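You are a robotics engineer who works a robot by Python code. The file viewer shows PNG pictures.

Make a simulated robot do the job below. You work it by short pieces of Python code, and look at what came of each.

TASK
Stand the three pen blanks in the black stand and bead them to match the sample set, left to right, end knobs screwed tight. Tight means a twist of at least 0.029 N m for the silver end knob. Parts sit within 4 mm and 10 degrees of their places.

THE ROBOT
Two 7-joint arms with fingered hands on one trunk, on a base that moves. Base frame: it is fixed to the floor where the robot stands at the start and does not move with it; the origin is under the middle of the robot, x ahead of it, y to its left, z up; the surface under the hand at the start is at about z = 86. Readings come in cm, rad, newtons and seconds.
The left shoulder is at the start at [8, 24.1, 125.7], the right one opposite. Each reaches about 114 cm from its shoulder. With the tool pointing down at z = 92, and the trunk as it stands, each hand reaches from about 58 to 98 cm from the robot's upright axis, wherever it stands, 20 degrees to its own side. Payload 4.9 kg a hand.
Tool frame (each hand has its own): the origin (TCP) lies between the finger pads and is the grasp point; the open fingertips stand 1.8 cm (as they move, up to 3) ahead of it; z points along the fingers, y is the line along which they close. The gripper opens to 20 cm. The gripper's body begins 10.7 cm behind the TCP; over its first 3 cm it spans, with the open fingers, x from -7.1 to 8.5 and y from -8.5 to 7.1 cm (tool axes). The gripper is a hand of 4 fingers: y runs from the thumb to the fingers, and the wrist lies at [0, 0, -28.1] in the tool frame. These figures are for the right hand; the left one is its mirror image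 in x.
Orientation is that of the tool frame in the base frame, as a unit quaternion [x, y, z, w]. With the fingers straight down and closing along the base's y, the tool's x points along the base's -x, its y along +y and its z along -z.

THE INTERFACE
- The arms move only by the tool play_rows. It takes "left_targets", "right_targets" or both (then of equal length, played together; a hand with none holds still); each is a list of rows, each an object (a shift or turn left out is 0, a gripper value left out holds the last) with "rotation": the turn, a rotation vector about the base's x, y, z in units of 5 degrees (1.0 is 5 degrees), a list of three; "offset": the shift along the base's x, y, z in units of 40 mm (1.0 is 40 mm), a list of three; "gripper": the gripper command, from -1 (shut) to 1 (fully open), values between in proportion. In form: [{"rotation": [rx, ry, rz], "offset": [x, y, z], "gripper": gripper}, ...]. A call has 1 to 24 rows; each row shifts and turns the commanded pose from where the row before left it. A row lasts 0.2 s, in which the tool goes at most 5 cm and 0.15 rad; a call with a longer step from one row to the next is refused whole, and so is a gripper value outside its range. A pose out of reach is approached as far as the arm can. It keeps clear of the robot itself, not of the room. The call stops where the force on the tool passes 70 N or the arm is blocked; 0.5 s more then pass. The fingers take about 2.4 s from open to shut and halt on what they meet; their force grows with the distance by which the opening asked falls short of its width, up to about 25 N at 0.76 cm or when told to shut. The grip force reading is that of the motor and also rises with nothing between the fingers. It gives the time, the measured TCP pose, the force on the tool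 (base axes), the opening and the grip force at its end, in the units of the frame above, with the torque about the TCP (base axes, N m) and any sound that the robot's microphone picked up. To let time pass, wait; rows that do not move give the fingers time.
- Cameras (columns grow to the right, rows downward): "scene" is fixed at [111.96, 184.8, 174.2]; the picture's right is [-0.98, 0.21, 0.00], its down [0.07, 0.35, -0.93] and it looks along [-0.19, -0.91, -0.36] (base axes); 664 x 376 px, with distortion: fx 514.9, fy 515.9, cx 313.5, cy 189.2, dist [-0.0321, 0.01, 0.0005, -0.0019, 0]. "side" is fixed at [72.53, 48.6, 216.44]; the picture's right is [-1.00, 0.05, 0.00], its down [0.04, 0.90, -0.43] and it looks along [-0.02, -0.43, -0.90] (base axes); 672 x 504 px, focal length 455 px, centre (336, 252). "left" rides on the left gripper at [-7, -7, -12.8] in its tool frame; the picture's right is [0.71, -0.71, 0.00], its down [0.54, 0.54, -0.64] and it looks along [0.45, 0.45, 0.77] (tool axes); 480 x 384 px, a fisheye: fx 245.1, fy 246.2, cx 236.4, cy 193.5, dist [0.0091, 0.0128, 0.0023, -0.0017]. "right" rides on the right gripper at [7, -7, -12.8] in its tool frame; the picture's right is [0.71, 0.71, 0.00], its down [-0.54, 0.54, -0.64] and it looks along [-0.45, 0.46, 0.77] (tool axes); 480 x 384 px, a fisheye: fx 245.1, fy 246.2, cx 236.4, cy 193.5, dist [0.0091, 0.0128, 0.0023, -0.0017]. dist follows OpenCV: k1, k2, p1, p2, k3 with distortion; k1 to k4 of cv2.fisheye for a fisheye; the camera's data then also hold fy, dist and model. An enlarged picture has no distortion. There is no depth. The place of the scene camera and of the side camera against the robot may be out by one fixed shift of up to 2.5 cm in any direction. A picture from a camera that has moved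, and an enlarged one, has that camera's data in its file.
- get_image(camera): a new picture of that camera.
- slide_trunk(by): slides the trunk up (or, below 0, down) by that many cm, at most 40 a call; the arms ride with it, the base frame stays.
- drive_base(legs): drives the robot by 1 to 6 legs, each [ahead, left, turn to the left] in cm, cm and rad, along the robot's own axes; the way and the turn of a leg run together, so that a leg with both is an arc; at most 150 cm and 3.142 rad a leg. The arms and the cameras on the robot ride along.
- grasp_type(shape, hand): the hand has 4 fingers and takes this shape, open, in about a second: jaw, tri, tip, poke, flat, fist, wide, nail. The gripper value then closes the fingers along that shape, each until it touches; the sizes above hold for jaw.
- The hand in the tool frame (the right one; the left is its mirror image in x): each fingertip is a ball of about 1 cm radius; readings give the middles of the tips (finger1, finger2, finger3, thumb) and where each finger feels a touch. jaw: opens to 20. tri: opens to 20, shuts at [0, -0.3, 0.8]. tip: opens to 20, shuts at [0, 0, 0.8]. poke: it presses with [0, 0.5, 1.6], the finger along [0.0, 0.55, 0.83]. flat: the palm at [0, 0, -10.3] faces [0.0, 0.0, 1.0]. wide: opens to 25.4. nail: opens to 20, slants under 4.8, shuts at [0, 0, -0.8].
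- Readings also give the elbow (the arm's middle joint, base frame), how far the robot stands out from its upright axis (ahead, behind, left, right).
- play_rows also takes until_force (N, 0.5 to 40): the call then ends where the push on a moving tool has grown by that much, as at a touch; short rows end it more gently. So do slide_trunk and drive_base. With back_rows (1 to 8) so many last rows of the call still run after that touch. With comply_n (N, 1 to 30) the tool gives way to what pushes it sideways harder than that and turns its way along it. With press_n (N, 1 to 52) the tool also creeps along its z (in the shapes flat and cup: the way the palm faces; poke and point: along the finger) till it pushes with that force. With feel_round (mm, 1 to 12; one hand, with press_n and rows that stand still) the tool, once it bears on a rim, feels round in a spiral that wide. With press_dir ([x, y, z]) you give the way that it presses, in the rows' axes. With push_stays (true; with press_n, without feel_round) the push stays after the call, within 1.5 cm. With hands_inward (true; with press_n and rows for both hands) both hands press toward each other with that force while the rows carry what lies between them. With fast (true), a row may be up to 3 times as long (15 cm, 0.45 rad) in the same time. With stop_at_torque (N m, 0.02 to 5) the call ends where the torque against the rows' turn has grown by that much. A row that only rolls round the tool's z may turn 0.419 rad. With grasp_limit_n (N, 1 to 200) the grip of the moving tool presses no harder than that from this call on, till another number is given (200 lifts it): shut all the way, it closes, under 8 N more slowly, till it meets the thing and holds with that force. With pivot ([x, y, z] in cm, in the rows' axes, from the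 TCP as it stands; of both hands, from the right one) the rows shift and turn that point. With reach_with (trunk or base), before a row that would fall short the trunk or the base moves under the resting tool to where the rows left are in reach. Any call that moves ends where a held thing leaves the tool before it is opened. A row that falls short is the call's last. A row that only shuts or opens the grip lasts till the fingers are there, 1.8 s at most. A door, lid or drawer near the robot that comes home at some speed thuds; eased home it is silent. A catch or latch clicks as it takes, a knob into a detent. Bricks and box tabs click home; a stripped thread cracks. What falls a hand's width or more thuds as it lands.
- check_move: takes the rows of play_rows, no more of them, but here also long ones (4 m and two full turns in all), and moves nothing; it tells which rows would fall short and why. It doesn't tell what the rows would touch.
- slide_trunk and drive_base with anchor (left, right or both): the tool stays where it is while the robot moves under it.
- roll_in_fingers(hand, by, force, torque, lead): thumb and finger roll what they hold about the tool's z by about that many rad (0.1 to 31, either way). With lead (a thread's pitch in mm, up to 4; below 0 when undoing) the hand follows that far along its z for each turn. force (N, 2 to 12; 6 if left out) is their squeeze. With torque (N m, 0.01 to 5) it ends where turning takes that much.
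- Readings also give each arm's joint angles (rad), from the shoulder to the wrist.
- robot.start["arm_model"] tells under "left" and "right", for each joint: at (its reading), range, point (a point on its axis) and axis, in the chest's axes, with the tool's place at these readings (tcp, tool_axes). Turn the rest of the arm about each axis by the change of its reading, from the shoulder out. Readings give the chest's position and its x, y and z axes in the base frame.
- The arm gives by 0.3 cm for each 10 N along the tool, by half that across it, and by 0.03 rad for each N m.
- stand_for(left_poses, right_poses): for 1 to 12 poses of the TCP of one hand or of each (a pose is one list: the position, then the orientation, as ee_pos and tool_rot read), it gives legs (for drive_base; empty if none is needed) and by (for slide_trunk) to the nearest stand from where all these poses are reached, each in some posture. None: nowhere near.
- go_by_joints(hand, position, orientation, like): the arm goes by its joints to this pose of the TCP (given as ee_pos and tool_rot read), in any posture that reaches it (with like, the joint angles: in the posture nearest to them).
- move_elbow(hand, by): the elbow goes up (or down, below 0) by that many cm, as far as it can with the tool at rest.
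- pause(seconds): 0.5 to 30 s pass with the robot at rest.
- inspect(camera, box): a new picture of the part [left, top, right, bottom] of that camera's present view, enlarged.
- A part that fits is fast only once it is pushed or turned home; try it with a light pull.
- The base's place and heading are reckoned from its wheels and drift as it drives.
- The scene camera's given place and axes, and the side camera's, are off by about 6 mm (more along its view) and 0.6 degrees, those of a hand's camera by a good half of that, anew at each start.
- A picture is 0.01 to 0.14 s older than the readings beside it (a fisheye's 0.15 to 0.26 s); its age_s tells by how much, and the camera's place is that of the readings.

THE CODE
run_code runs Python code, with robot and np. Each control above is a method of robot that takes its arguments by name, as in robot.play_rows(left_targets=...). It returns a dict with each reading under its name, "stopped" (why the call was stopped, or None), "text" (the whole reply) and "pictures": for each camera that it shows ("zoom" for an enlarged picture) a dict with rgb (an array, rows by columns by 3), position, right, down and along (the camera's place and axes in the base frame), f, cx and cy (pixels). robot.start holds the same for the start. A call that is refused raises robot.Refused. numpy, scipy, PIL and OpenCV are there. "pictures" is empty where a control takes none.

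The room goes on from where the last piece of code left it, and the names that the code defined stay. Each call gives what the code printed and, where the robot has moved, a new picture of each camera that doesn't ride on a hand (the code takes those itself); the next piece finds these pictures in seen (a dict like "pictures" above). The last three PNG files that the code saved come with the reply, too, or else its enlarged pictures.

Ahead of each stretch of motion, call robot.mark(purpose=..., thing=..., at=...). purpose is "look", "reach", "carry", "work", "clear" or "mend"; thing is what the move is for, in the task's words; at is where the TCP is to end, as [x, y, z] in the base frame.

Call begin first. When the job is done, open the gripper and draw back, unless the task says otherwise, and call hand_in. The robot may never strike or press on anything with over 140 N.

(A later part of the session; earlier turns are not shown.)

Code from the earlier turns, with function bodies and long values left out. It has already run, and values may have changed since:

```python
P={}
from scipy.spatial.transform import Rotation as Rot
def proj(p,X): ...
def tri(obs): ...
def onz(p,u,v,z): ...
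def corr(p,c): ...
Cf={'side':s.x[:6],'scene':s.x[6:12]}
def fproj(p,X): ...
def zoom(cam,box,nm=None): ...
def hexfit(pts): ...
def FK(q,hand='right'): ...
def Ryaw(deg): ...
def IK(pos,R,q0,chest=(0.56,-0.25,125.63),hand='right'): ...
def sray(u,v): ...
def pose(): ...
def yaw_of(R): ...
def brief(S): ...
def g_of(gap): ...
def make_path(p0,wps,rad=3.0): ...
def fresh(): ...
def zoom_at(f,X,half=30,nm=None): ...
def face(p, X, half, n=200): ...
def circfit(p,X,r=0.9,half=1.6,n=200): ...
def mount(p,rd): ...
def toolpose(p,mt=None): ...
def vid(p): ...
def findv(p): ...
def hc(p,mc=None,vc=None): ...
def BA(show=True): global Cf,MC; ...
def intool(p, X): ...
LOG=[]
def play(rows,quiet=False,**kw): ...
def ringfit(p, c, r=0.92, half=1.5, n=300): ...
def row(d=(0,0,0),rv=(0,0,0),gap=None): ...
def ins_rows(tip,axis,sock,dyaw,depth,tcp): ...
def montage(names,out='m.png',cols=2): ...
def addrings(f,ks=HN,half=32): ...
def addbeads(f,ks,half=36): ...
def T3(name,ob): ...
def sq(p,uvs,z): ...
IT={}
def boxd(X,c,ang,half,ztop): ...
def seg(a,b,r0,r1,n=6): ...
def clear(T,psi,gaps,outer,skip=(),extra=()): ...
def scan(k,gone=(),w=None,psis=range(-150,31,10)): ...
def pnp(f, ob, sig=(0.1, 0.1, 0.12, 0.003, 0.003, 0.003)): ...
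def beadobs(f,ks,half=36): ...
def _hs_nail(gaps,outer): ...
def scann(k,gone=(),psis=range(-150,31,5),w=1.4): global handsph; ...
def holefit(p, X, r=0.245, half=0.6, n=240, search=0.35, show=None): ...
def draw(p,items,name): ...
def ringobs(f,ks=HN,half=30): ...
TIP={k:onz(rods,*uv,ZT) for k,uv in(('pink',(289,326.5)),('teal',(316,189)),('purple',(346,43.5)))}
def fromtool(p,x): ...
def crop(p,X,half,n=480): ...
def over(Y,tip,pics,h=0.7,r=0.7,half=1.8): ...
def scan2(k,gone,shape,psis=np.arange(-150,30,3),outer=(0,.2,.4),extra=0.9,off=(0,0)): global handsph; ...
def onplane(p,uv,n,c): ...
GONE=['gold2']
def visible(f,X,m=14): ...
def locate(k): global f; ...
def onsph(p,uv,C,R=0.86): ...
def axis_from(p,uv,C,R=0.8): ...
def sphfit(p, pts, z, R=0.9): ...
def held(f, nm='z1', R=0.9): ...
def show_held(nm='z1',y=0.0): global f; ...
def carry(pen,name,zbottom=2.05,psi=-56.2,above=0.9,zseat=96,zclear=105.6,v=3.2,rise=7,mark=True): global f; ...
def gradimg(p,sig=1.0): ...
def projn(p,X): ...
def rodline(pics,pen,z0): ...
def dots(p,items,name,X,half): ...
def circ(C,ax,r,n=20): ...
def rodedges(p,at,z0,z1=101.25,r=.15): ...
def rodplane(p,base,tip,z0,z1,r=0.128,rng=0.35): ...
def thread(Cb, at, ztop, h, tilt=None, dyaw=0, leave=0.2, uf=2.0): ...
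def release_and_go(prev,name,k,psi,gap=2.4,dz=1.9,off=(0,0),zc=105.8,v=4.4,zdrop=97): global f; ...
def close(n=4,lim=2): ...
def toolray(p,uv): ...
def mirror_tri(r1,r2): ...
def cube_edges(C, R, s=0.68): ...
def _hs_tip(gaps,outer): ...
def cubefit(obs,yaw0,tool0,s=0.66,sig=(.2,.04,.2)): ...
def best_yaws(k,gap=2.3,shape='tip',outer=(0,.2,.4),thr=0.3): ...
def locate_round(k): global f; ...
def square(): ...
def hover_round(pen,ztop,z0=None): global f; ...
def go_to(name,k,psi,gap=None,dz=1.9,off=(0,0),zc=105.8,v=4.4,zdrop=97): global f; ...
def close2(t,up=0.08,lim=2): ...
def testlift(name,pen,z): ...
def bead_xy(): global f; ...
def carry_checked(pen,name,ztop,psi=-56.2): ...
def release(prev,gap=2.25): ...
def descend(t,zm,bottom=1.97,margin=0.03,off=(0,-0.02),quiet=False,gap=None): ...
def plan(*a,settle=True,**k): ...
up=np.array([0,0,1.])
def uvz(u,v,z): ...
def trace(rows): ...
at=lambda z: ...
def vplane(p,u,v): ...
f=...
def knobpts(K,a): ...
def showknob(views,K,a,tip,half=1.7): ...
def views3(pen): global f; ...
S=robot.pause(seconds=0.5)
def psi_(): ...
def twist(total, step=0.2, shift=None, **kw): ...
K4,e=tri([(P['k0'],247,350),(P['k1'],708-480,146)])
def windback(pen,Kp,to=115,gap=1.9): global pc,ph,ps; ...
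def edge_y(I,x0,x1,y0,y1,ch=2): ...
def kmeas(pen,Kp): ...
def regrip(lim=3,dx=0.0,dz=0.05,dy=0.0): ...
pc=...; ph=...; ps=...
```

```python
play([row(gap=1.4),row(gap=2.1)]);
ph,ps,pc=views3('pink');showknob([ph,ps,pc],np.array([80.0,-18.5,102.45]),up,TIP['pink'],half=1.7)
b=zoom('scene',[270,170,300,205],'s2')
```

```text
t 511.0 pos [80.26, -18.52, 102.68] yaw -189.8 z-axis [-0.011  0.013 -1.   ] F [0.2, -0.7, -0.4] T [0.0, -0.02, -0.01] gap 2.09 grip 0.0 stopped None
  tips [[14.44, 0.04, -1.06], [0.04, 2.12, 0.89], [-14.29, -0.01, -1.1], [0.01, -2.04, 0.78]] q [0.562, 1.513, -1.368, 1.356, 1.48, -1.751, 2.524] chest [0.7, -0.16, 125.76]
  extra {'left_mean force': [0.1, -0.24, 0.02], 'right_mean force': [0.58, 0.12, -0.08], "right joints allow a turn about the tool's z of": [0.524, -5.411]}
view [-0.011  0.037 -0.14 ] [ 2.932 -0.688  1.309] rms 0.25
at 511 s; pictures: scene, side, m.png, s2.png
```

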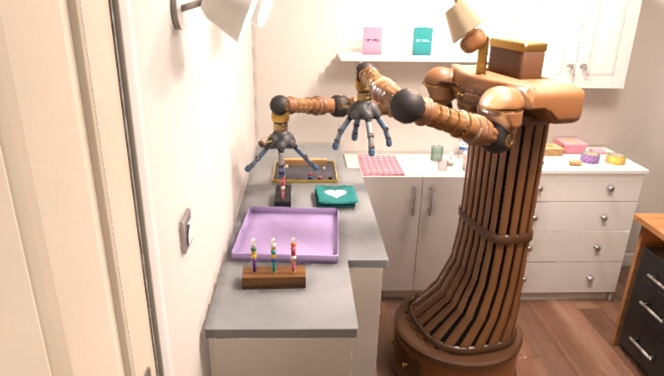

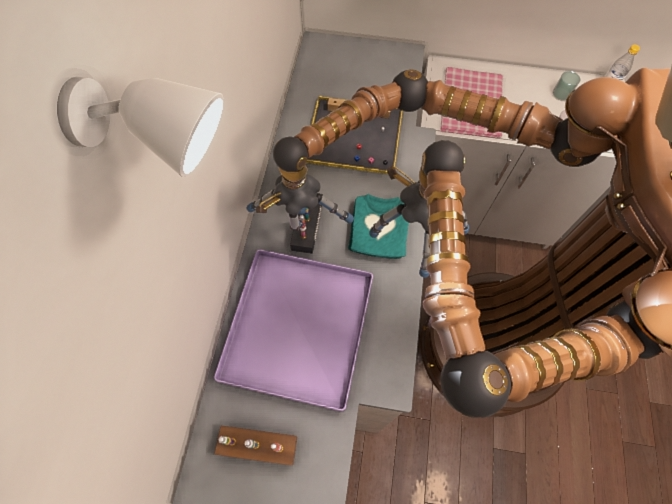

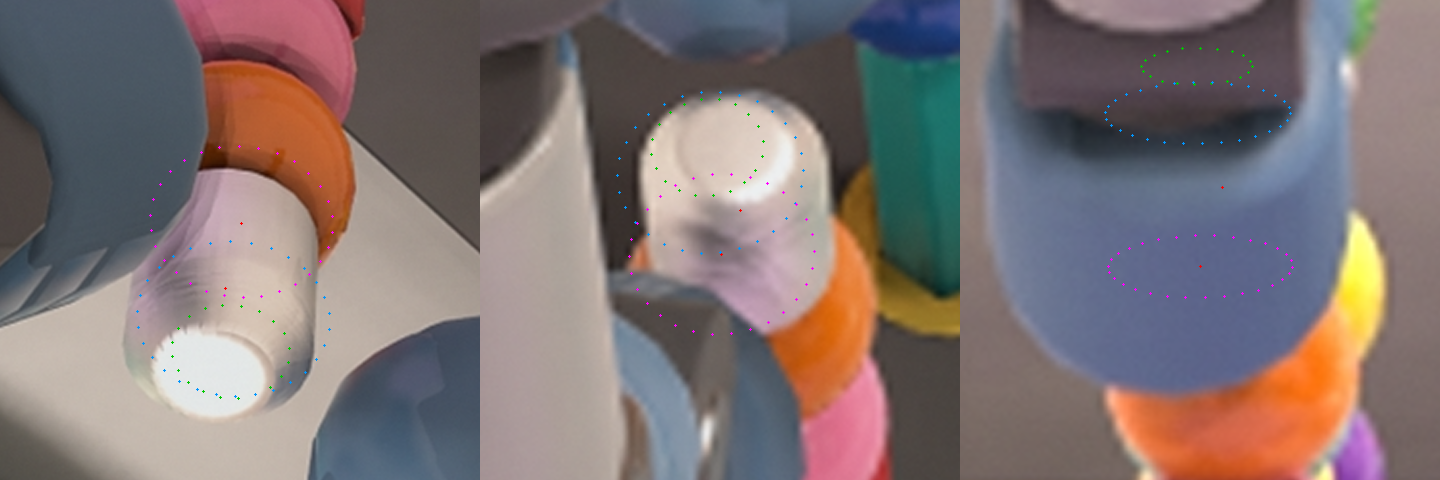

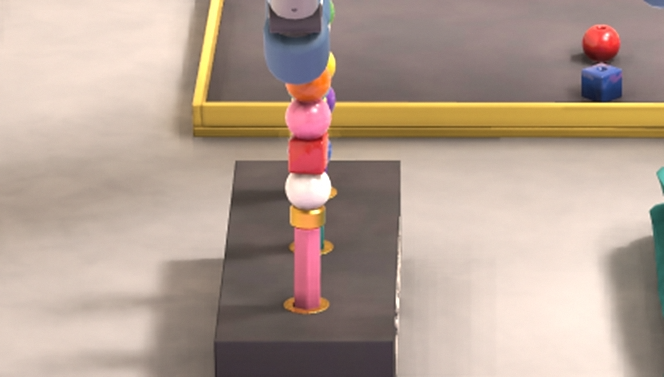

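```python
K5,e=tri([(P['k0'],210,373),(P['k1'],735-480,146)]);print(K5,e,intool(f,K5),fromtool(f,[0,0,0]))
def wind(to,shift=(0,0,0),still=2):
    # open fingers: roll back about the tool's z, then level the tool and shift in the last small row
    p0,R0=pose();ax=R0.apply([0,0,1]);tot=np.radians(to-psi_())-0.12;n=int(np.ceil(tot/0.40))
    rows=[row(rv=-ax*tot/n) for i in range(n)]
    R1=Rot.from_rotvec(-ax*tot)*R0
    rows.append(row(shift,(Ryaw(to)*R1.inv()).as_rotvec()));rows+=[row()]*still
    play(rows)
d=K5-fromtool(f,[0,0,0]);d[2]=0
wind(25,shift=d*0.6)
ph,ps,pc=views3('pink');showknob([ph,ps,pc],K5,up,TIP['pink'],half=1.7);print(intool(f,K5))
```

```text
[ 79.805 -18.471 102.501] [np.float64(0.0048960079111162015), np.float64(0.004896007911121074)] [-0.309 -0.152  0.092] [ 80.085 -18.674 102.588]
t 513.8 pos [80.08, -18.42, 102.59] yaw 24.8 z-axis [-0.001  0.006 -1.   ] F [-0.4, 0.5, -1.0] T [0.02, -0.02, 0.0] gap 2.0 grip 0.0 stopped None
  tips [[14.44, 0.04, -1.06], [0.04, 2.12, 0.89], [-14.54, 0.06, -1.37], [0.01, -2.04, 0.78]] q [0.571, 1.55, -1.415, 1.37, 1.52, -1.712, -1.211] chest [0.63, -0.15, 125.5]
  extra {'left_mean force': [0.27, 0.2, -0.16], 'right_mean force': [-0.32, 0.09, 0.12], "right joints allow a turn about the tool's z of": [4.189, -1.745]}
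skip h_purple 0.926 0.004 0.30833333333333335
view [-0.043  0.11  -0.138] [0.993 1.339 2.489] rms 0.42
[ 0.33  -0.085  0.069]
at 514 s; pictures: scene, side, m.png
```

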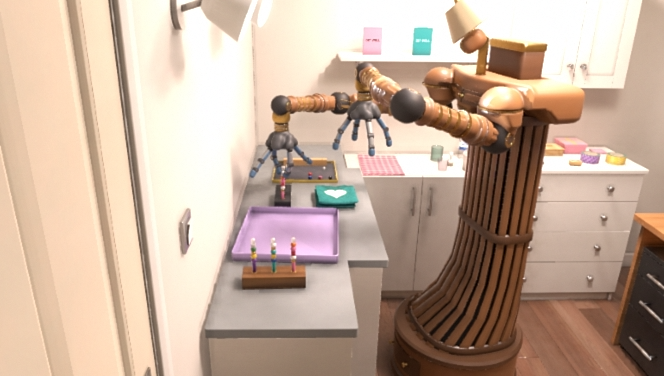

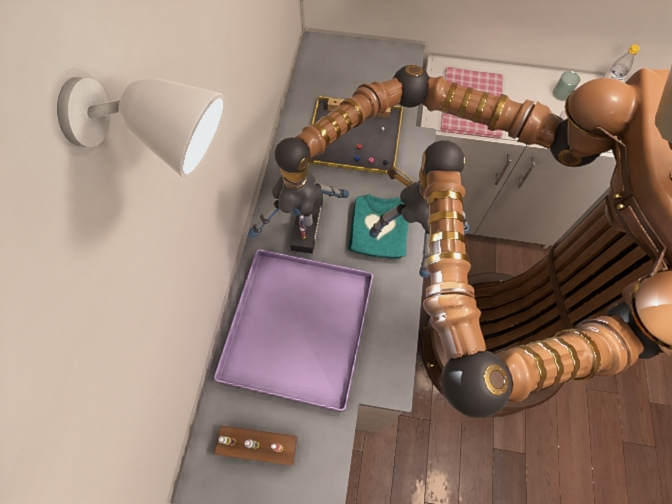

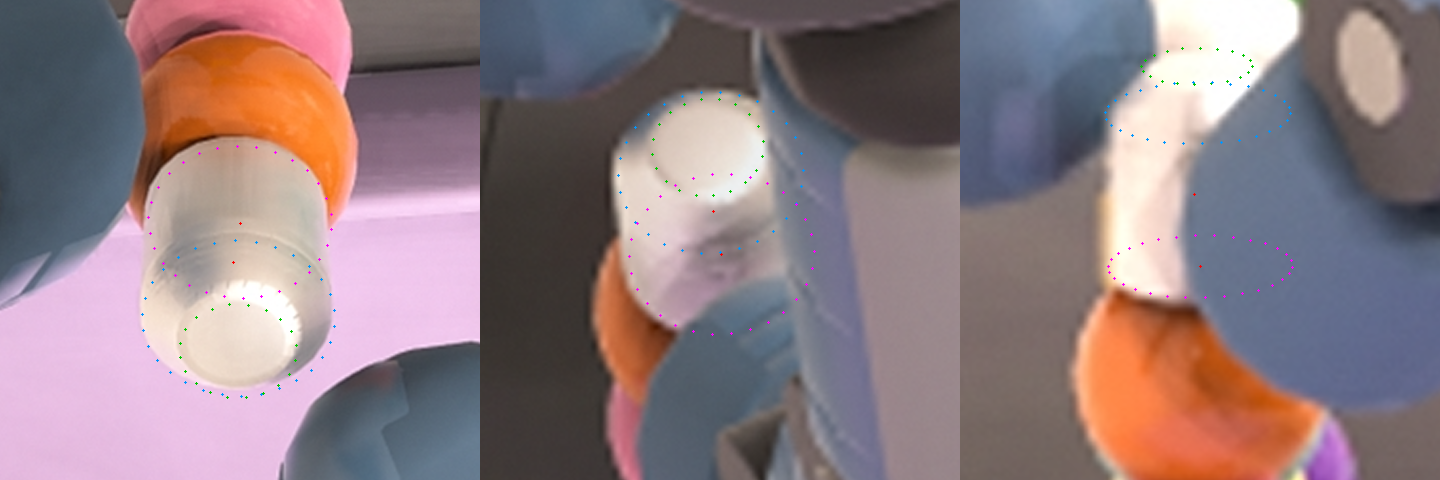

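```python
t=intool(f,onz(P['k0'],236,339,102.5));print(t)
ok=regrip(3,t[0]-0.05,0.0,t[1]+0.06);print(S['right_touch'])
tp=S['right_touch']
if ok and abs(tp[1][0]+tp[3][0])/2<0.08:
    play([dict(row([0.06,0.02,0]),gripper=-1),dict(row([0.06,0.02,0]),gripper=-1),row([0,0,0.001]),row([0,0,0.001])],grasp_limit_n=10);square()
ph,ps,pc=views3('pink');showknob([ph,ps,pc],K5,up,TIP['pink'],half=1.7)
```

```text
[ 0.396 -0.17   0.07 ]
   contact skew 0.04  mean x -0.15  half width 0.66  gap 0.84
[None, [-0.12, 0.72, 0.83], None, [-0.19, -0.6, 0.87]]
skip h_purple 0.918 0.003 0.35833333333333334
view [ 0.015  0.059 -0.181] [-0.127  0.145  1.318] rms 0.42
at 515 s; pictures: scene, side, m.png
```

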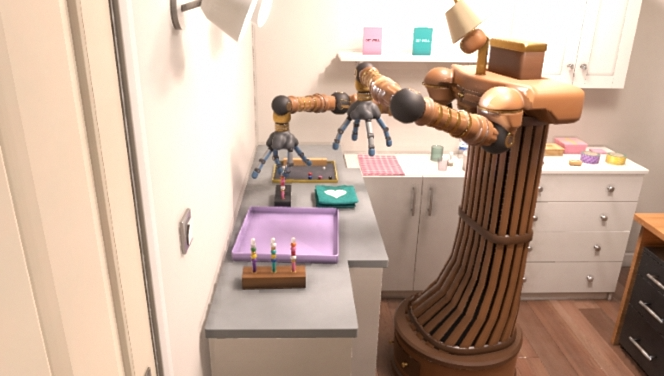

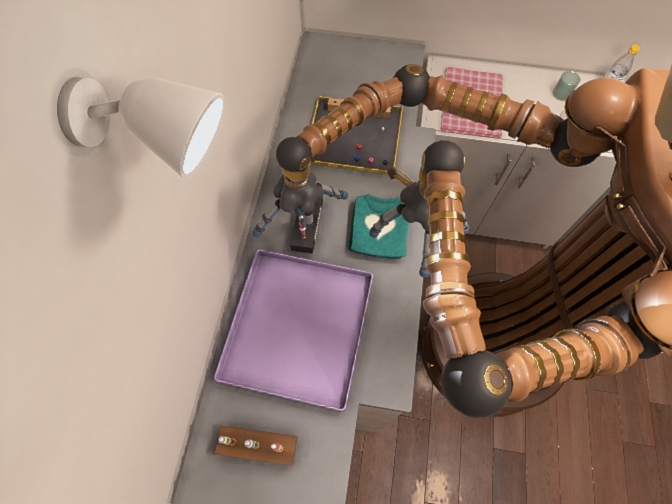

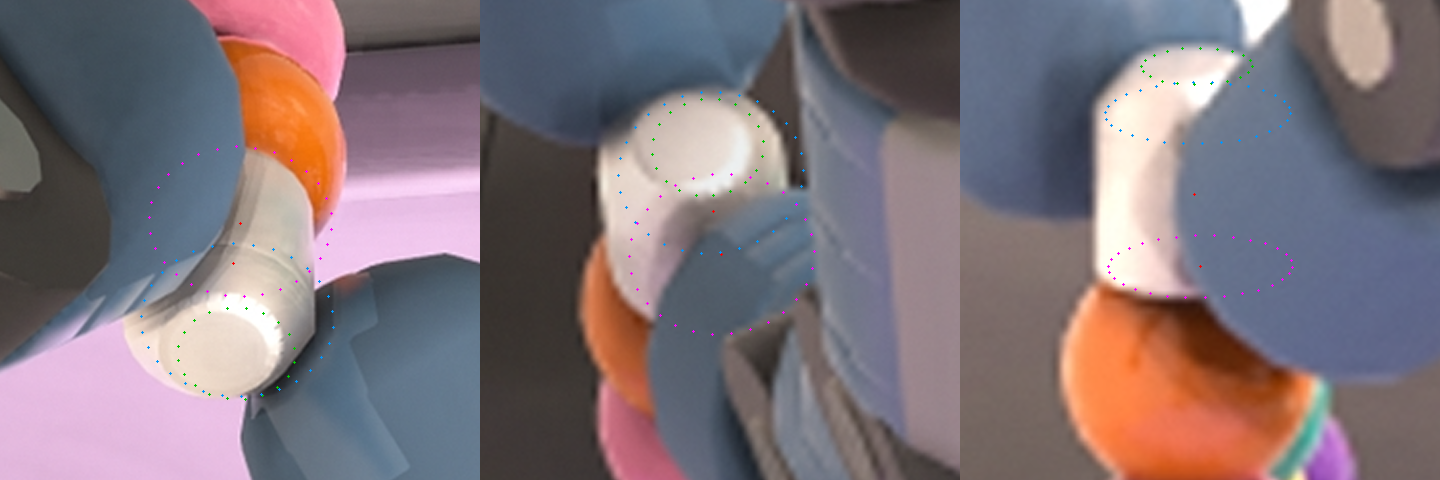

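```python
K6,e=tri([(P['k0'],222,346),(P['k1'],692-480,143)]);print(K6,e,intool(f,K6),intool(f,onz(P['k0'],222,346,102.5)),fromtool(f,[0,0,0]));brief(S)
```

```text
[ 79.902 -18.536 102.453] [np.float64(0.016159410476900192), np.float64(0.016159410476875642)] [-0.095 -0.065  0.053] [-0.053 -0.082  0.006] [ 79.789 -18.518 102.507]
t 515.2 pos [79.7, -18.83, 102.49] yaw 24.7 z-axis [-0.004  0.007 -1.   ] F [0.5, -0.7, 0.0] T [0.02, 0.01, 0.04] gap 0.84 grip 2.9 stopped None
  tips [[13.56, -0.02, -0.46], [0.0, 1.54, 0.81], [-13.66, -0.03, -0.51], [-0.02, -1.41, 0.8]] q [0.579, 1.548, -1.415, 1.382, 1.52, -1.714, -1.204] chest [0.63, -0.15, 125.5]
  extra {'left_mean force': [-0.09, 0.06, -0.43], 'right_mean force': [0.14, 0.13, 0.29], 'right_touch': [None, [-0.12, 0.72, 0.83], None, [-0.19, -0.6, 0.87]], "right joints allow a turn about the tool's z of": [4.189, -1.745]}
at 515 s; pictures: none, as the robot has not moved
```

```python
play([row(gap=1.55)],quiet=True)
ok=regrip(3,-0.115,0.0,0.0);print(S['right_touch'])
tp=S['right_touch']
if ok and abs(tp[1][0]+tp[3][0])/2<0.09:
    play([dict(row([0.03,0.04,0]),gripper=-1),dict(row([0.03,0.04,0]),gripper=-1),row([0,0,0.001]),row([0,0,0.001])],grasp_limit_n=10);square()
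ph,ps,pc=views3('pink');showknob([ph,ps,pc],K6,up,TIP['pink'],half=1.7)
```

```text
contact skew 0.14  mean x -0.05  half width 0.63  gap 0.88
[None, [0.09, 0.72, 0.79], None, [-0.19, -0.54, 0.81]]
t 519.0 pos [79.89, -18.63, 102.45] yaw 24.7 z-axis [-0.004  0.007 -1.   ] F [-0.3, 0.7, -0.3] T [-0.03, 0.0, 0.01] gap 0.84 grip 9.8 stopped None
  tips [[11.78, 0.03, 0.54], [0.03, 1.38, 0.88], [-11.77, -0.03, 0.61], [0.04, -1.31, 0.77]] q [0.574, 1.546, -1.415, 1.374, 1.518, -1.712, -1.208] chest [0.63, -0.15, 125.51]
  extra {'left_mean force': [0.31, 0.03, -0.03], 'right_mean force': [-0.08, 0.34, 0.19], 'right_touch': [None, [0.02, 0.58, 0.81], None, [-0.06, -0.6, 0.74]], "right joints allow a turn about the tool's z of": [4.189, -1.745]}
   contact skew 0.04  mean x -0.02  half width 0.59  gap 0.84
skip h_purple 0.917 0.002 0.3333333333333333
view [ 0.043 -0.019 -0.07 ] [-1.088 -0.731  0.942] rms 0.24
at 519 s; pictures: scene, side, m.png
```

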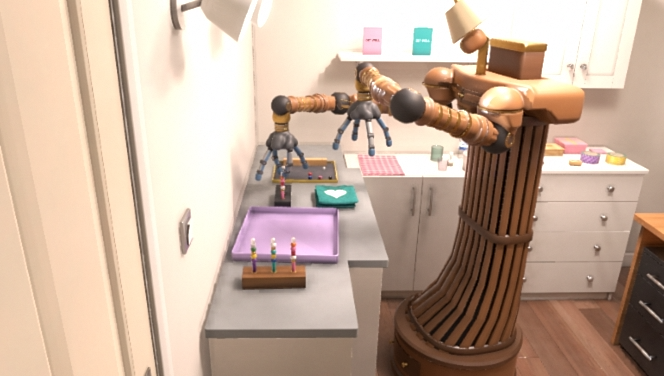

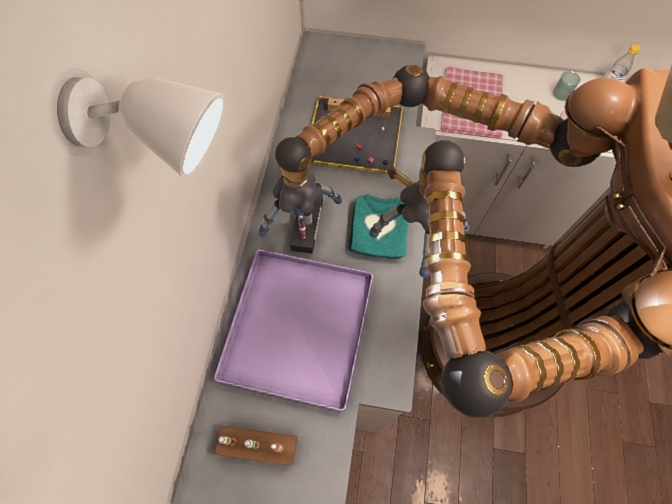

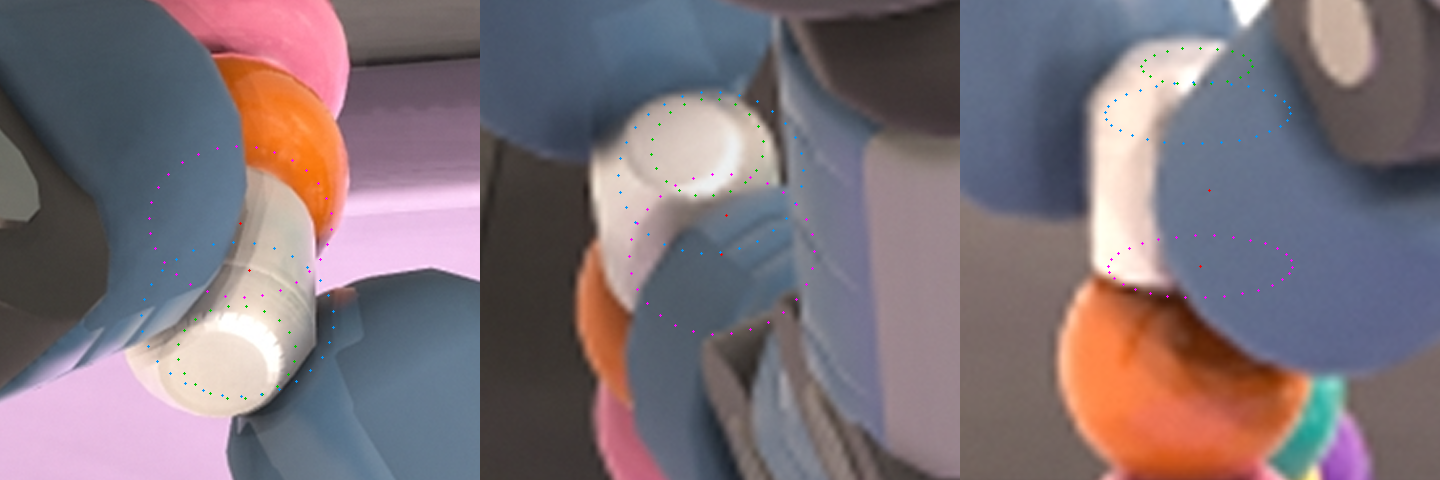

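```python
twist(np.radians(25),0.04,stop_at_torque=0.04);square()
print(S['right_fingertips'])
def tq(n=4):
    global S
    v=[S['right_ft_torque'][2]]
    for i in range(n):
        S=robot.play_rows(right_targets=[row()]);v.append(S['right_ft_torque'][2])
    print('Tz',v,'mean %.3f'%np.mean(v),'t',S['t']);return np.mean(v)
ph,ps,pc=views3('pink');showknob([ph,ps,pc],K6,up,TIP['pink'],half=1.7)
```

```text
t 521.6 psi 24.7 -> -0.1 pos [80.02, -18.63, 102.62] F [0.4, -0.3, 0.3] T [0.02, -0.01, 0.01] gap 0.77 grip 4.4 outer [12.42, 0.01, 0.18] [-12.32, -0.05, 0.33] 
  touch [None, [0.14, 0.72, 0.83], None, [-0.01, -0.65, 0.79]] 
  stopped: None []
   contact skew 0.08  mean x 0.07  half width 0.69  gap 0.77
[[12.42, 0.01, 0.18], [0.09, 1.39, 0.8], [-12.32, -0.05, 0.33], [0.04, -1.31, 0.77]]
view [ 0.122 -0.015 -0.18 ] [-2.098 -1.504 20.928] rms 0.44
at 522 s; pictures: scene, side, m.png
```

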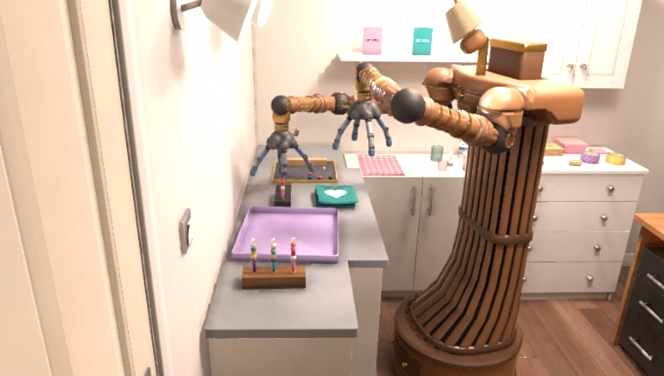

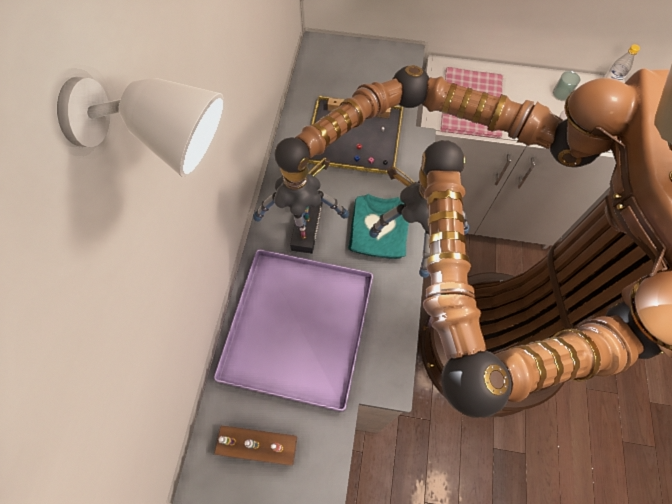

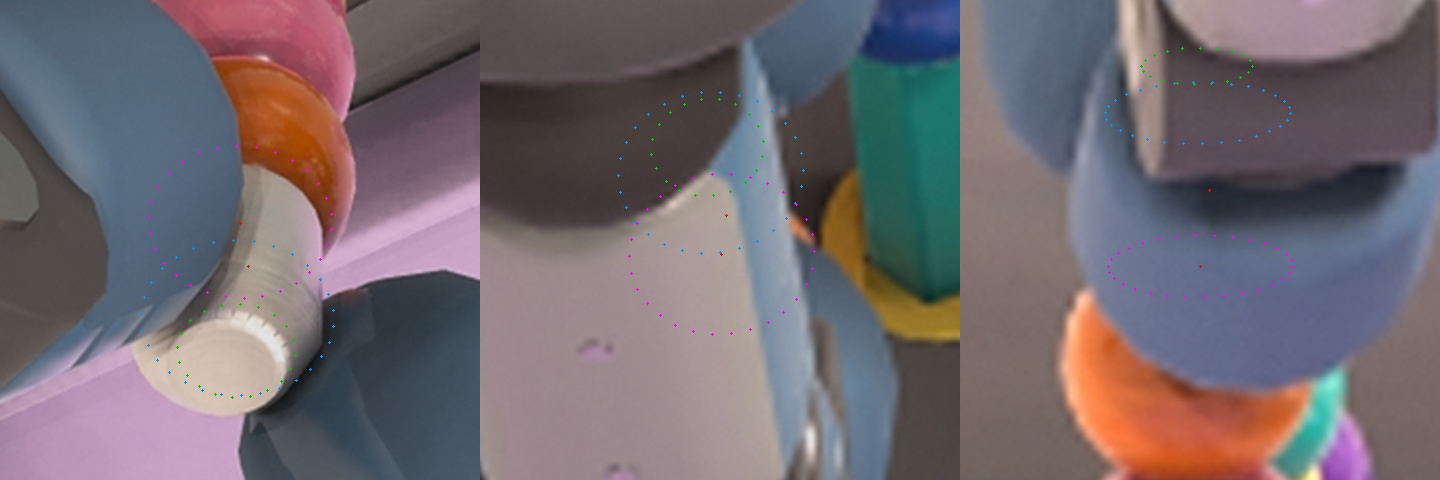

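```python
for i in range(3):
    play([dict(row([0,0,0.001]),gripper=-1)],grasp_limit_n=10,quiet=True)
    print(S['t'],S['right_grasp_force'],S['right_finger_gap'],S['right_ft_torque'],S['right_contact_force'],S['right_fingertips'],S['right_touch'])
print([l for l in S['text'].split('\n') if not l.startswith('left')][:16])
```

```text
521.8 4.5 0.77 [0.05, -0.03, 0.02] [0.4, -0.1, -1.1] [[12.42, 0.01, 0.18], [0.09, 1.39, 0.8], [-12.32, -0.05, 0.33], [0.04, -1.31, 0.77]] [None, [0.04, 0.72, 0.81], None, [-0.01, -0.63, 0.79]]
522.1 4.2 0.77 [0.02, -0.02, 0.01] [-0.3, -0.3, 0.2] [[12.42, 0.01, 0.18], [0.09, 1.39, 0.8], [-12.32, -0.05, 0.33], [0.04, -1.31, 0.77]] [None, [0.11, 0.69, 0.79], None, [0.02, -0.63, 0.8]]
522.6 4.4 0.81 [0.02, 0.0, 0.03] [0.8, 0.2, -0.6] [[12.42, 0.01, 0.18], [0.09, 1.39, 0.8], [-12.32, -0.05, 0.33], [0.04, -1.31, 0.77]] [None, [0.01, 0.7, 0.86], None, [-0.13, -0.45, 0.87]]
['t: 522.6', 'right_ee_pos: [80.01, -18.63, 102.61]', 'right_tool_rot: [0.001, 1.0, 0.001, -0.005]', 'right_contact_force: [0.8, 0.2, -0.6]', 'right_mean force: [0.37, 1.04, 0.17]', 'right_ft_torque: [0.02, 0.0, 0.03]', 'right_finger_gap: 0.81', 'right_grasp_force: 4.4', 'right_shape: tip', 'right_fingertips: [[12.42, 0.01, 0.18], [0.09, 1.39, 0.8], [-12.32, -0.05, 0.33], [0.04, -1.31, 0.77]]', 'right_touch: [-, [0.01, 0.7, 0.86], -, [-0.13, -0.45, 0.87]]', 'right_joint angles: [0.571, 1.546, -1.41, 1.37, 1.517, -1.724, -0.775]', 'right_elbow: [47.84, -44.71, 125.35]', "right joints allow a turn about the tool's z of: [3.84, -2.094]", 'trunk travel left (down, up): [-27.2, 56.8]', 'robot x, y, heading: [-0.01, -0.2, 0.001]']
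at 523 s; pictures: scene, side
```

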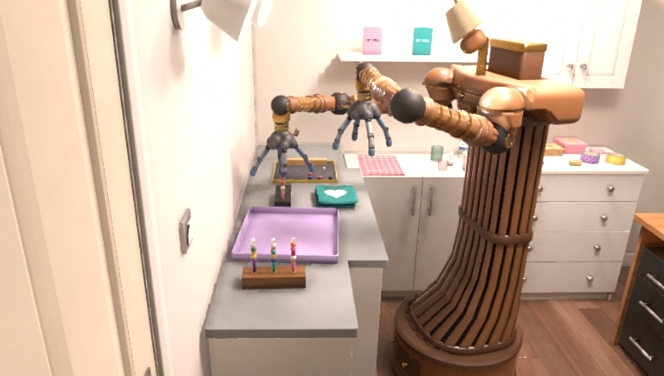

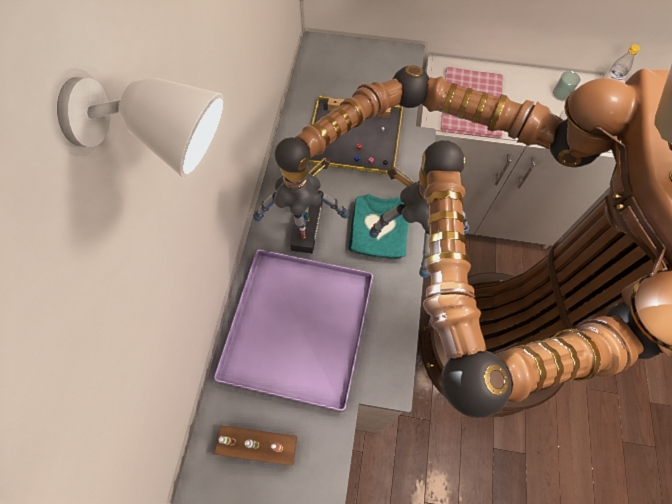

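```python
def step(deg,n=2,**kw):
    p0,R0=pose();ax=np.array([0,0,-1.])
    play([row(rv=ax*np.radians(deg)/n) for i in range(n)],quiet=True,**kw)
    tp=S.get('right_touch') or [None]*4
    sk=((tp[1][0]-tp[3][0])/2,(tp[1][0]+tp[3][0])/2) if tp[1] and tp[3] else (9,9)
    print('t %.1f psi %.1f Tz %.2f grip %.1f gap %.2f skew %.2f meanx %.2f'%(S['t'],psi_(),S['right_ft_torque'][2],S['right_grasp_force'],S['right_finger_gap'],*sk),'F',S['right_contact_force'],S['right_ee_pos'],S['stopped'] or '')
    return sk
for i in range(5):
    sk=step(6,stop_at_torque=0.03)
    if S['stopped'] or abs(sk[1])>0.17:break
```

```text
t 523.5 psi -6.2 Tz 0.03 grip 4.1 gap 0.71 skew -0.01 meanx 0.01 F [0.0, 1.1, 0.1] [79.94, -18.61, 102.66] 
t 524.4 psi -12.2 Tz 0.04 grip 5.7 gap 0.82 skew 0.01 meanx -0.14 F [0.7, 0.6, 0.3] [79.89, -18.62, 102.48] 
t 525.3 psi -18.1 Tz 0.05 grip 4.3 gap 0.75 skew 0.02 meanx -0.34 F [-0.4, 0.3, -0.1] [80.09, -18.59, 102.55]
at 525 s; pictures: scene, side
```

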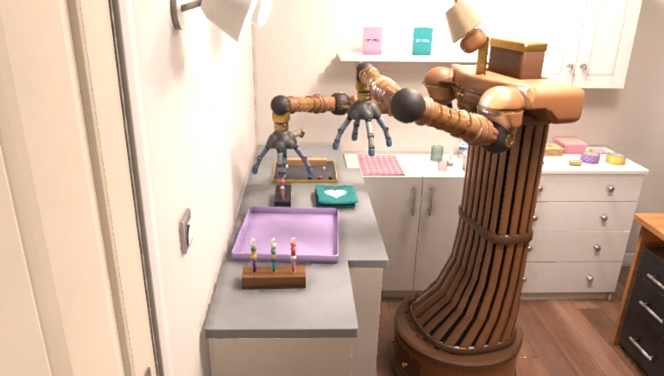

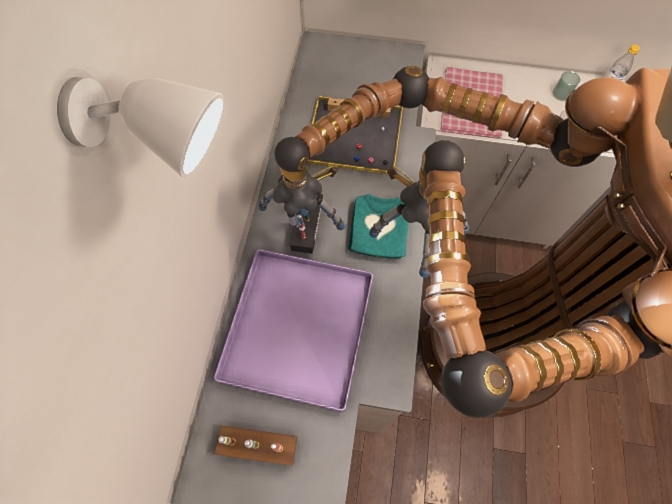

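```python
m=tq(6);square();print(S['right_contact_force'],S['right_grasp_force'],S['right_fingertips'])
ph,ps,pc=views3('pink');showknob([ph,ps,pc],K6,up,TIP['pink'],half=1.7)
```

```text
Tz [0.05, 0.0, 0.01, 0.05, 0.02, 0.02, -0.01] mean 0.020 t 527.4
   contact skew -0.05  mean x -0.30  half width 0.56  gap 0.83
[-1.5, 0.4, -0.9] 4.2 [[12.31, -0.03, 0.34], [-0.13, 1.28, 0.82], [-12.31, -0.06, 0.25], [-0.05, -1.41, 0.72]]
view [-0.025  0.007 -0.137] [0.079 1.19  2.265] rms 0.24
at 528 s; pictures: scene, side, m.png
```

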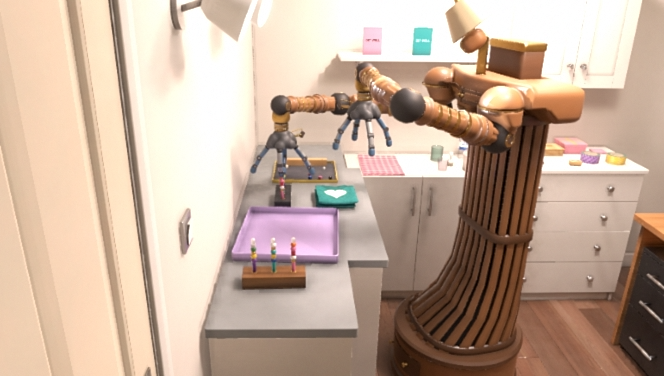

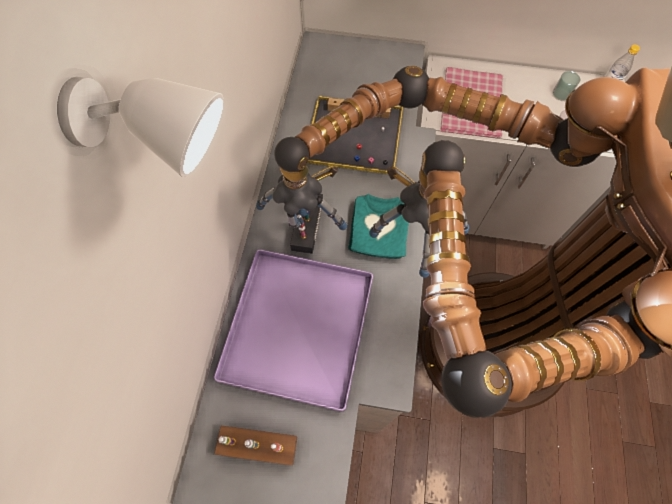

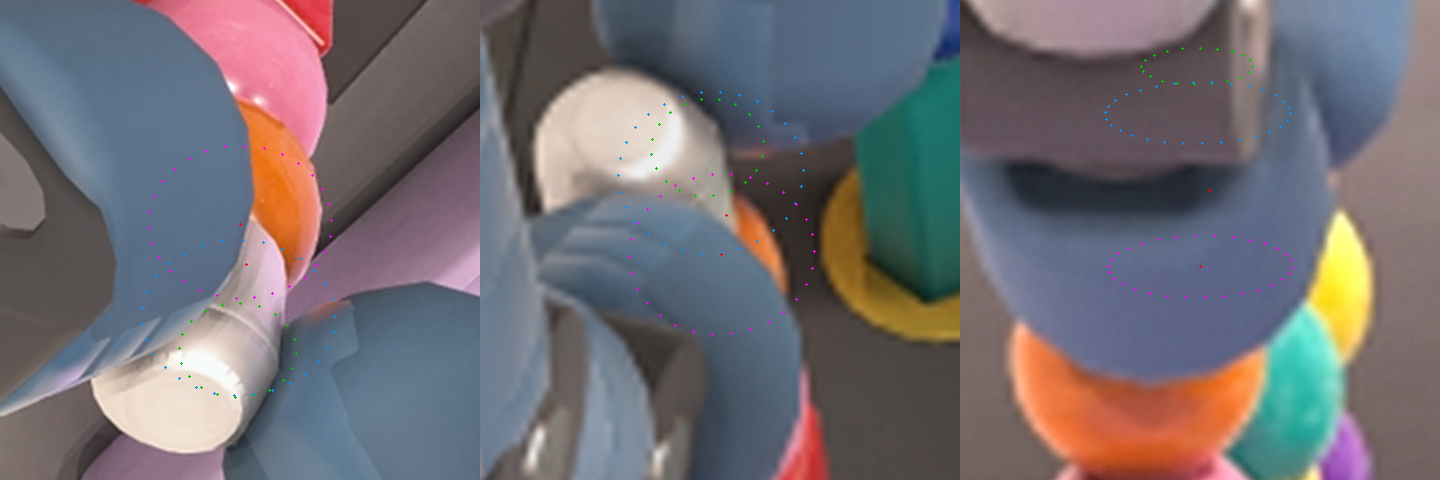

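```python
p0,R0=pose();robot.mark(purpose='clear',thing='silver end knob',at=[float(p0[0]),float(p0[1]),106.5])
play([row(gap=1.4),row(gap=2.2)],quiet=True,grasp_limit_n=3)
go_to('silver end knob','knobA',66,dz=1.9,zc=106.3)
t,zm=locate('knobA')
b=zoom('scene',[270,165,300,200],'s2')
```

```text
t 533.4 pos [69.37, -69.93, 90.36] yaw 65.5 z-axis [ 0.003 -0.001 -1.   ] F [0.7, 1.5, 0.0] T [0.0, -0.01, 0.03] gap 2.29 grip 0.0 stopped None
  tips [[14.28, -0.07, -1.16], [-0.09, 2.1, 0.7], [-14.63, 0.04, -1.29], [-0.05, -2.09, 0.76]] q [1.208, 1.421, -1.494, 1.183, 1.396, -1.578, -2.749] chest [0.51, -0.28, 125.31]
  extra {"right joints allow a turn about the tool's z of": [5.934, -0.175]}
view [ 0.025 -0.011 -0.055] [-0.976 -0.761 -0.41 ] rms 0.06
moved [-0.041  0.197  0.   ] 2.0
in tool [-0.147 -0.142  2.041] mat at tool z 3.79
at 533 s; pictures: scene, side, d1.png, s2.png
```

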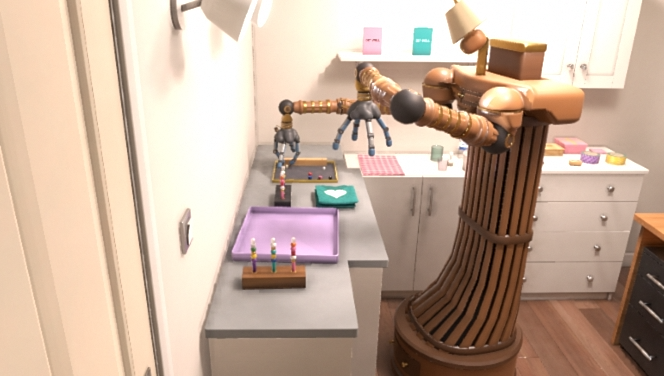

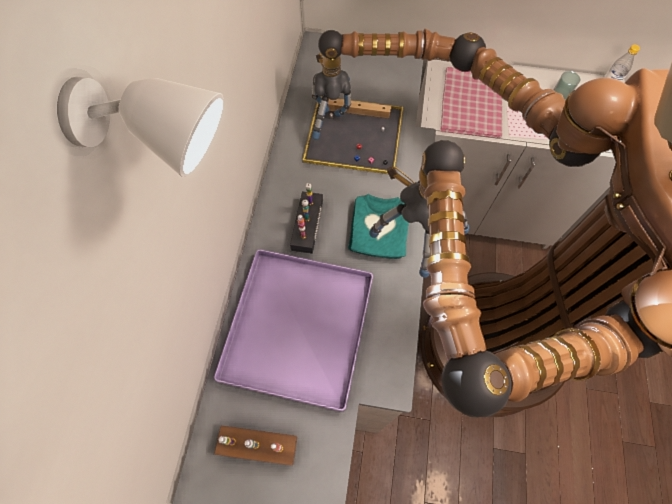

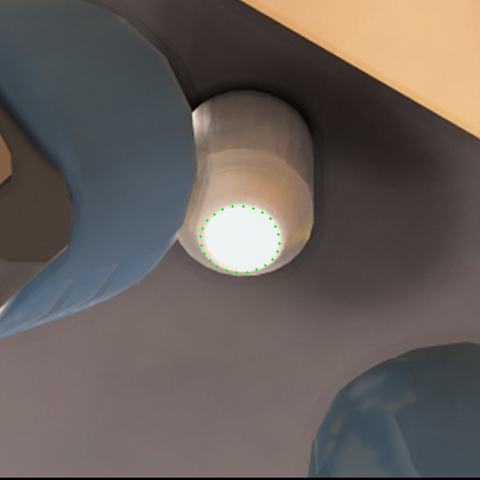

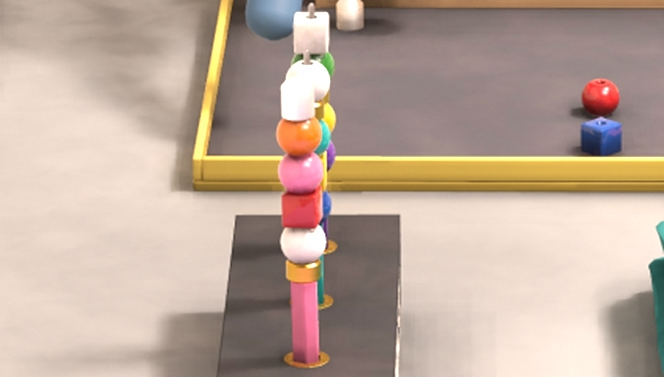

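```python
IT['knobA']['c'][:2]=fromtool(f,t)[:2]
descend(t,zm,margin=-0.02,off=(0.02,-0.06))
t,zm=locate('knobA')
if abs(t[0])<0.2 and abs(t[1])<0.3:
    close2(t-[0.03,0,0],up=0.03,lim=3);print(S['right_touch'])
    f=fresh();zoom('right',[205,135,265,195],'z0')
```

```text
t 534.9 pos [69.44, -69.63, 88.56] yaw 65.5 z-axis [ 0.003 -0.001 -1.   ] F [-0.7, -0.4, 0.3] T [0.01, -0.01, 0.03] gap 2.29 grip 0.1 stopped None
  tips [[14.28, -0.07, -1.16], [-0.09, 2.1, 0.7], [-14.63, 0.04, -1.29], [-0.05, -2.09, 0.76]] q [1.201, 1.398, -1.499, 1.168, 1.379, -1.56, -2.754] chest [0.52, -0.28, 125.31]
  extra {"right joints allow a turn about the tool's z of": [5.934, -0.175]}
view [-0.047 -0.001  0.059] [0.858 1.024 1.014] rms 0.08
moved [ 0.016 -0.074  0.   ] 2.0
in tool [ 0.008 -0.096  0.292] mat at tool z 2.04
t 536.3 pos [69.42, -69.63, 88.59] yaw 65.5 z-axis [ 0.003 -0.001 -1.   ] F [-0.4, -0.4, 0.4] T [-0.02, 0.02, -0.04] gap 0.5 grip 3.4 stopped None
  tips [[13.4, 0.01, -0.47], [-0.01, 1.27, 0.93], [-13.5, 0.12, -0.42], [0.01, -1.41, 0.89]] q [1.201, 1.398, -1.499, 1.168, 1.379, -1.56, -2.754] chest [0.51, -0.27, 125.31]
  extra {'left_mean force': [-0.11, 0.24, 0.04], 'right_mean force': [-0.15, 0.06, 0.21], 'right_touch': [None, [0.07, 0.61, 0.9], None, [-0.09, -0.75, 0.92]], "right joints allow a turn about the tool's z of": [5.934, -0.175]}
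   contact skew 0.08  mean x -0.01  half width 0.68  gap 0.50
[None, [0.07, 0.61, 0.9], None, [-0.09, -0.75, 0.92]]
at 536 s; pictures: scene, side, d1.png, z0.png
```

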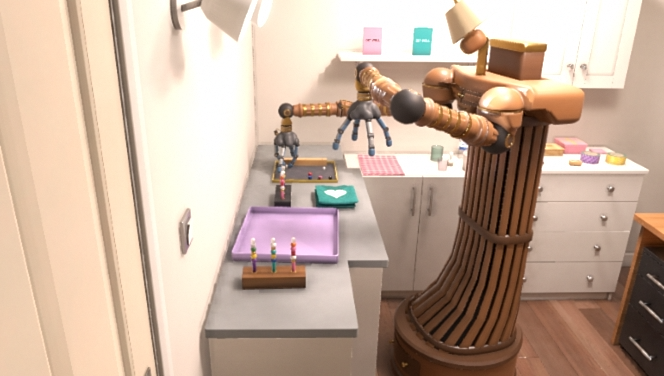

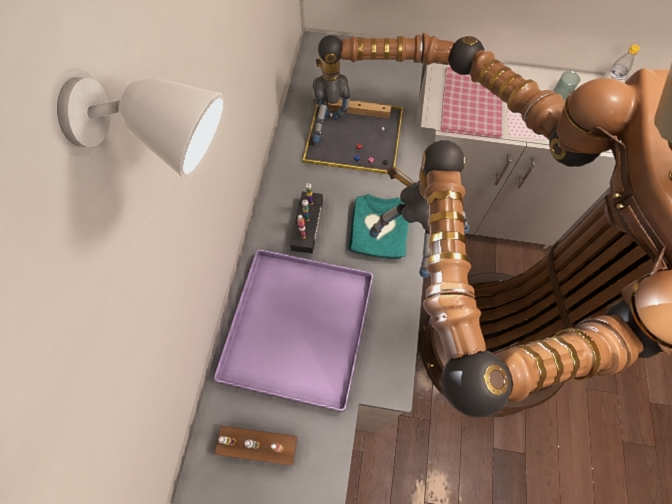

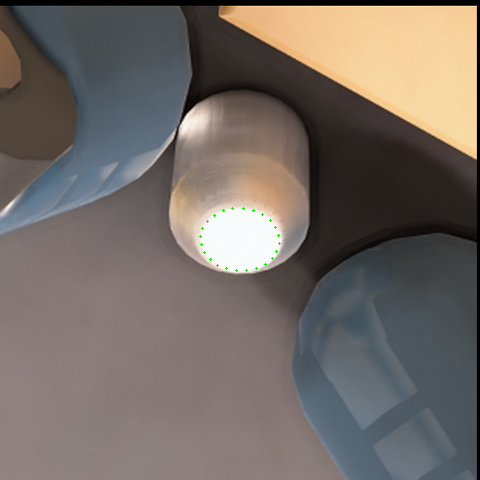

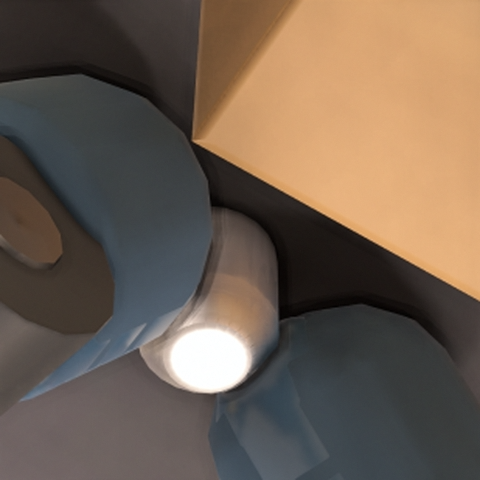

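```python
robot.mark(purpose='carry',thing='silver end knob',at=[float(TIP['teal'][0]),float(TIP['teal'][1]),103.0])
GONE.append('knobA')
p0,R0=pose()
play([row([0,0,0.15]),row([0,0,0.35])]+plan([(p0[0],p0[1],94.5)],R0,v=2.6,v0=0.8,v1=1.2),quiet=True);square()
f=fresh();zoom('right',[205,135,265,195],'z1')
u,v=proj(corr(seen['side'],Cf['side']),TIP['teal']);ps0=corr(zoom('side',[u-12,v-12,u+12,v+12]),Cf['side'])
tp=S['right_touch']
def carry_knob(pen,psi,turn=(0.25,0.92)):
    T=np.r_[TIP[pen][:2],101.25+1.15+1.97];p0,R0=pose();u=np.r_[T[:2]-p0[:2],0];L=np.linalg.norm(u);u/=L
    rows=plan([p0+[0,0,3],np.r_[(p0+u*10)[:2],105.8],(T[0],T[1],105.8),T],Ryaw(psi),v=3.6,rad=3,turn=turn,v0=0.3,v1=0.5)+[row(),row()]
    play(rows);square()
def knob_hover(pen):
    global ph,ps,pc
    ph,ps,pc=views3(pen);X=fromtool(f,[0.04,-0.06,0.2]);print(X)
    showknob([ph,ps,pc],X,up,TIP[pen],half=1.9)
    dots(ps0,[([TIP[pen]],(255,0,0))],'o3',TIP[pen],1.9);montage(['k0','k1','k2','o3'])
if not S['stopped'] and tp and tp[1] and tp[3] and abs(tp[1][0]+tp[3][0])/2<0.1:
    carry_knob('teal',116);knob_hover('teal')
```

```text
contact skew 0.08  mean x -0.04  half width 0.61  gap 0.59
t 541.9 pos [78.69, -24.66, 104.28] yaw -244.0 z-axis [-0.001  0.006 -1.   ] F [0.5, -0.3, 0.0] T [0.0, 0.03, 0.01] gap 0.59 grip 3.6 stopped None
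  tips [[13.24, 0.01, -0.24], [-0.06, 1.33, 0.96], [-13.15, 0.01, -0.2], [0.01, -1.37, 0.84]] q [0.682, 1.583, -1.407, 1.426, 1.559, -1.73, -2.852] chest [0.74, -0.09, 124.81]
  extra {'left_mean force': [0.04, 0.32, 0.03], 'right_mean force': [0.14, 0.04, -0.29], 'right_touch': [None, [-0.01, 0.5, 0.83], None, [-0.1, -0.68, 0.91]], "right joints allow a turn about the tool's z of": [5.934, 0.0]}
   contact skew 0.05  mean x -0.06  half width 0.59  gap 0.59
view [-0.08   0.007 -0.064] [0.437 1.381 1.929] rms 0.27
[ 78.59  -24.566 104.08 ]
at 542 s; pictures: scene, side, z1.png, m.png
```

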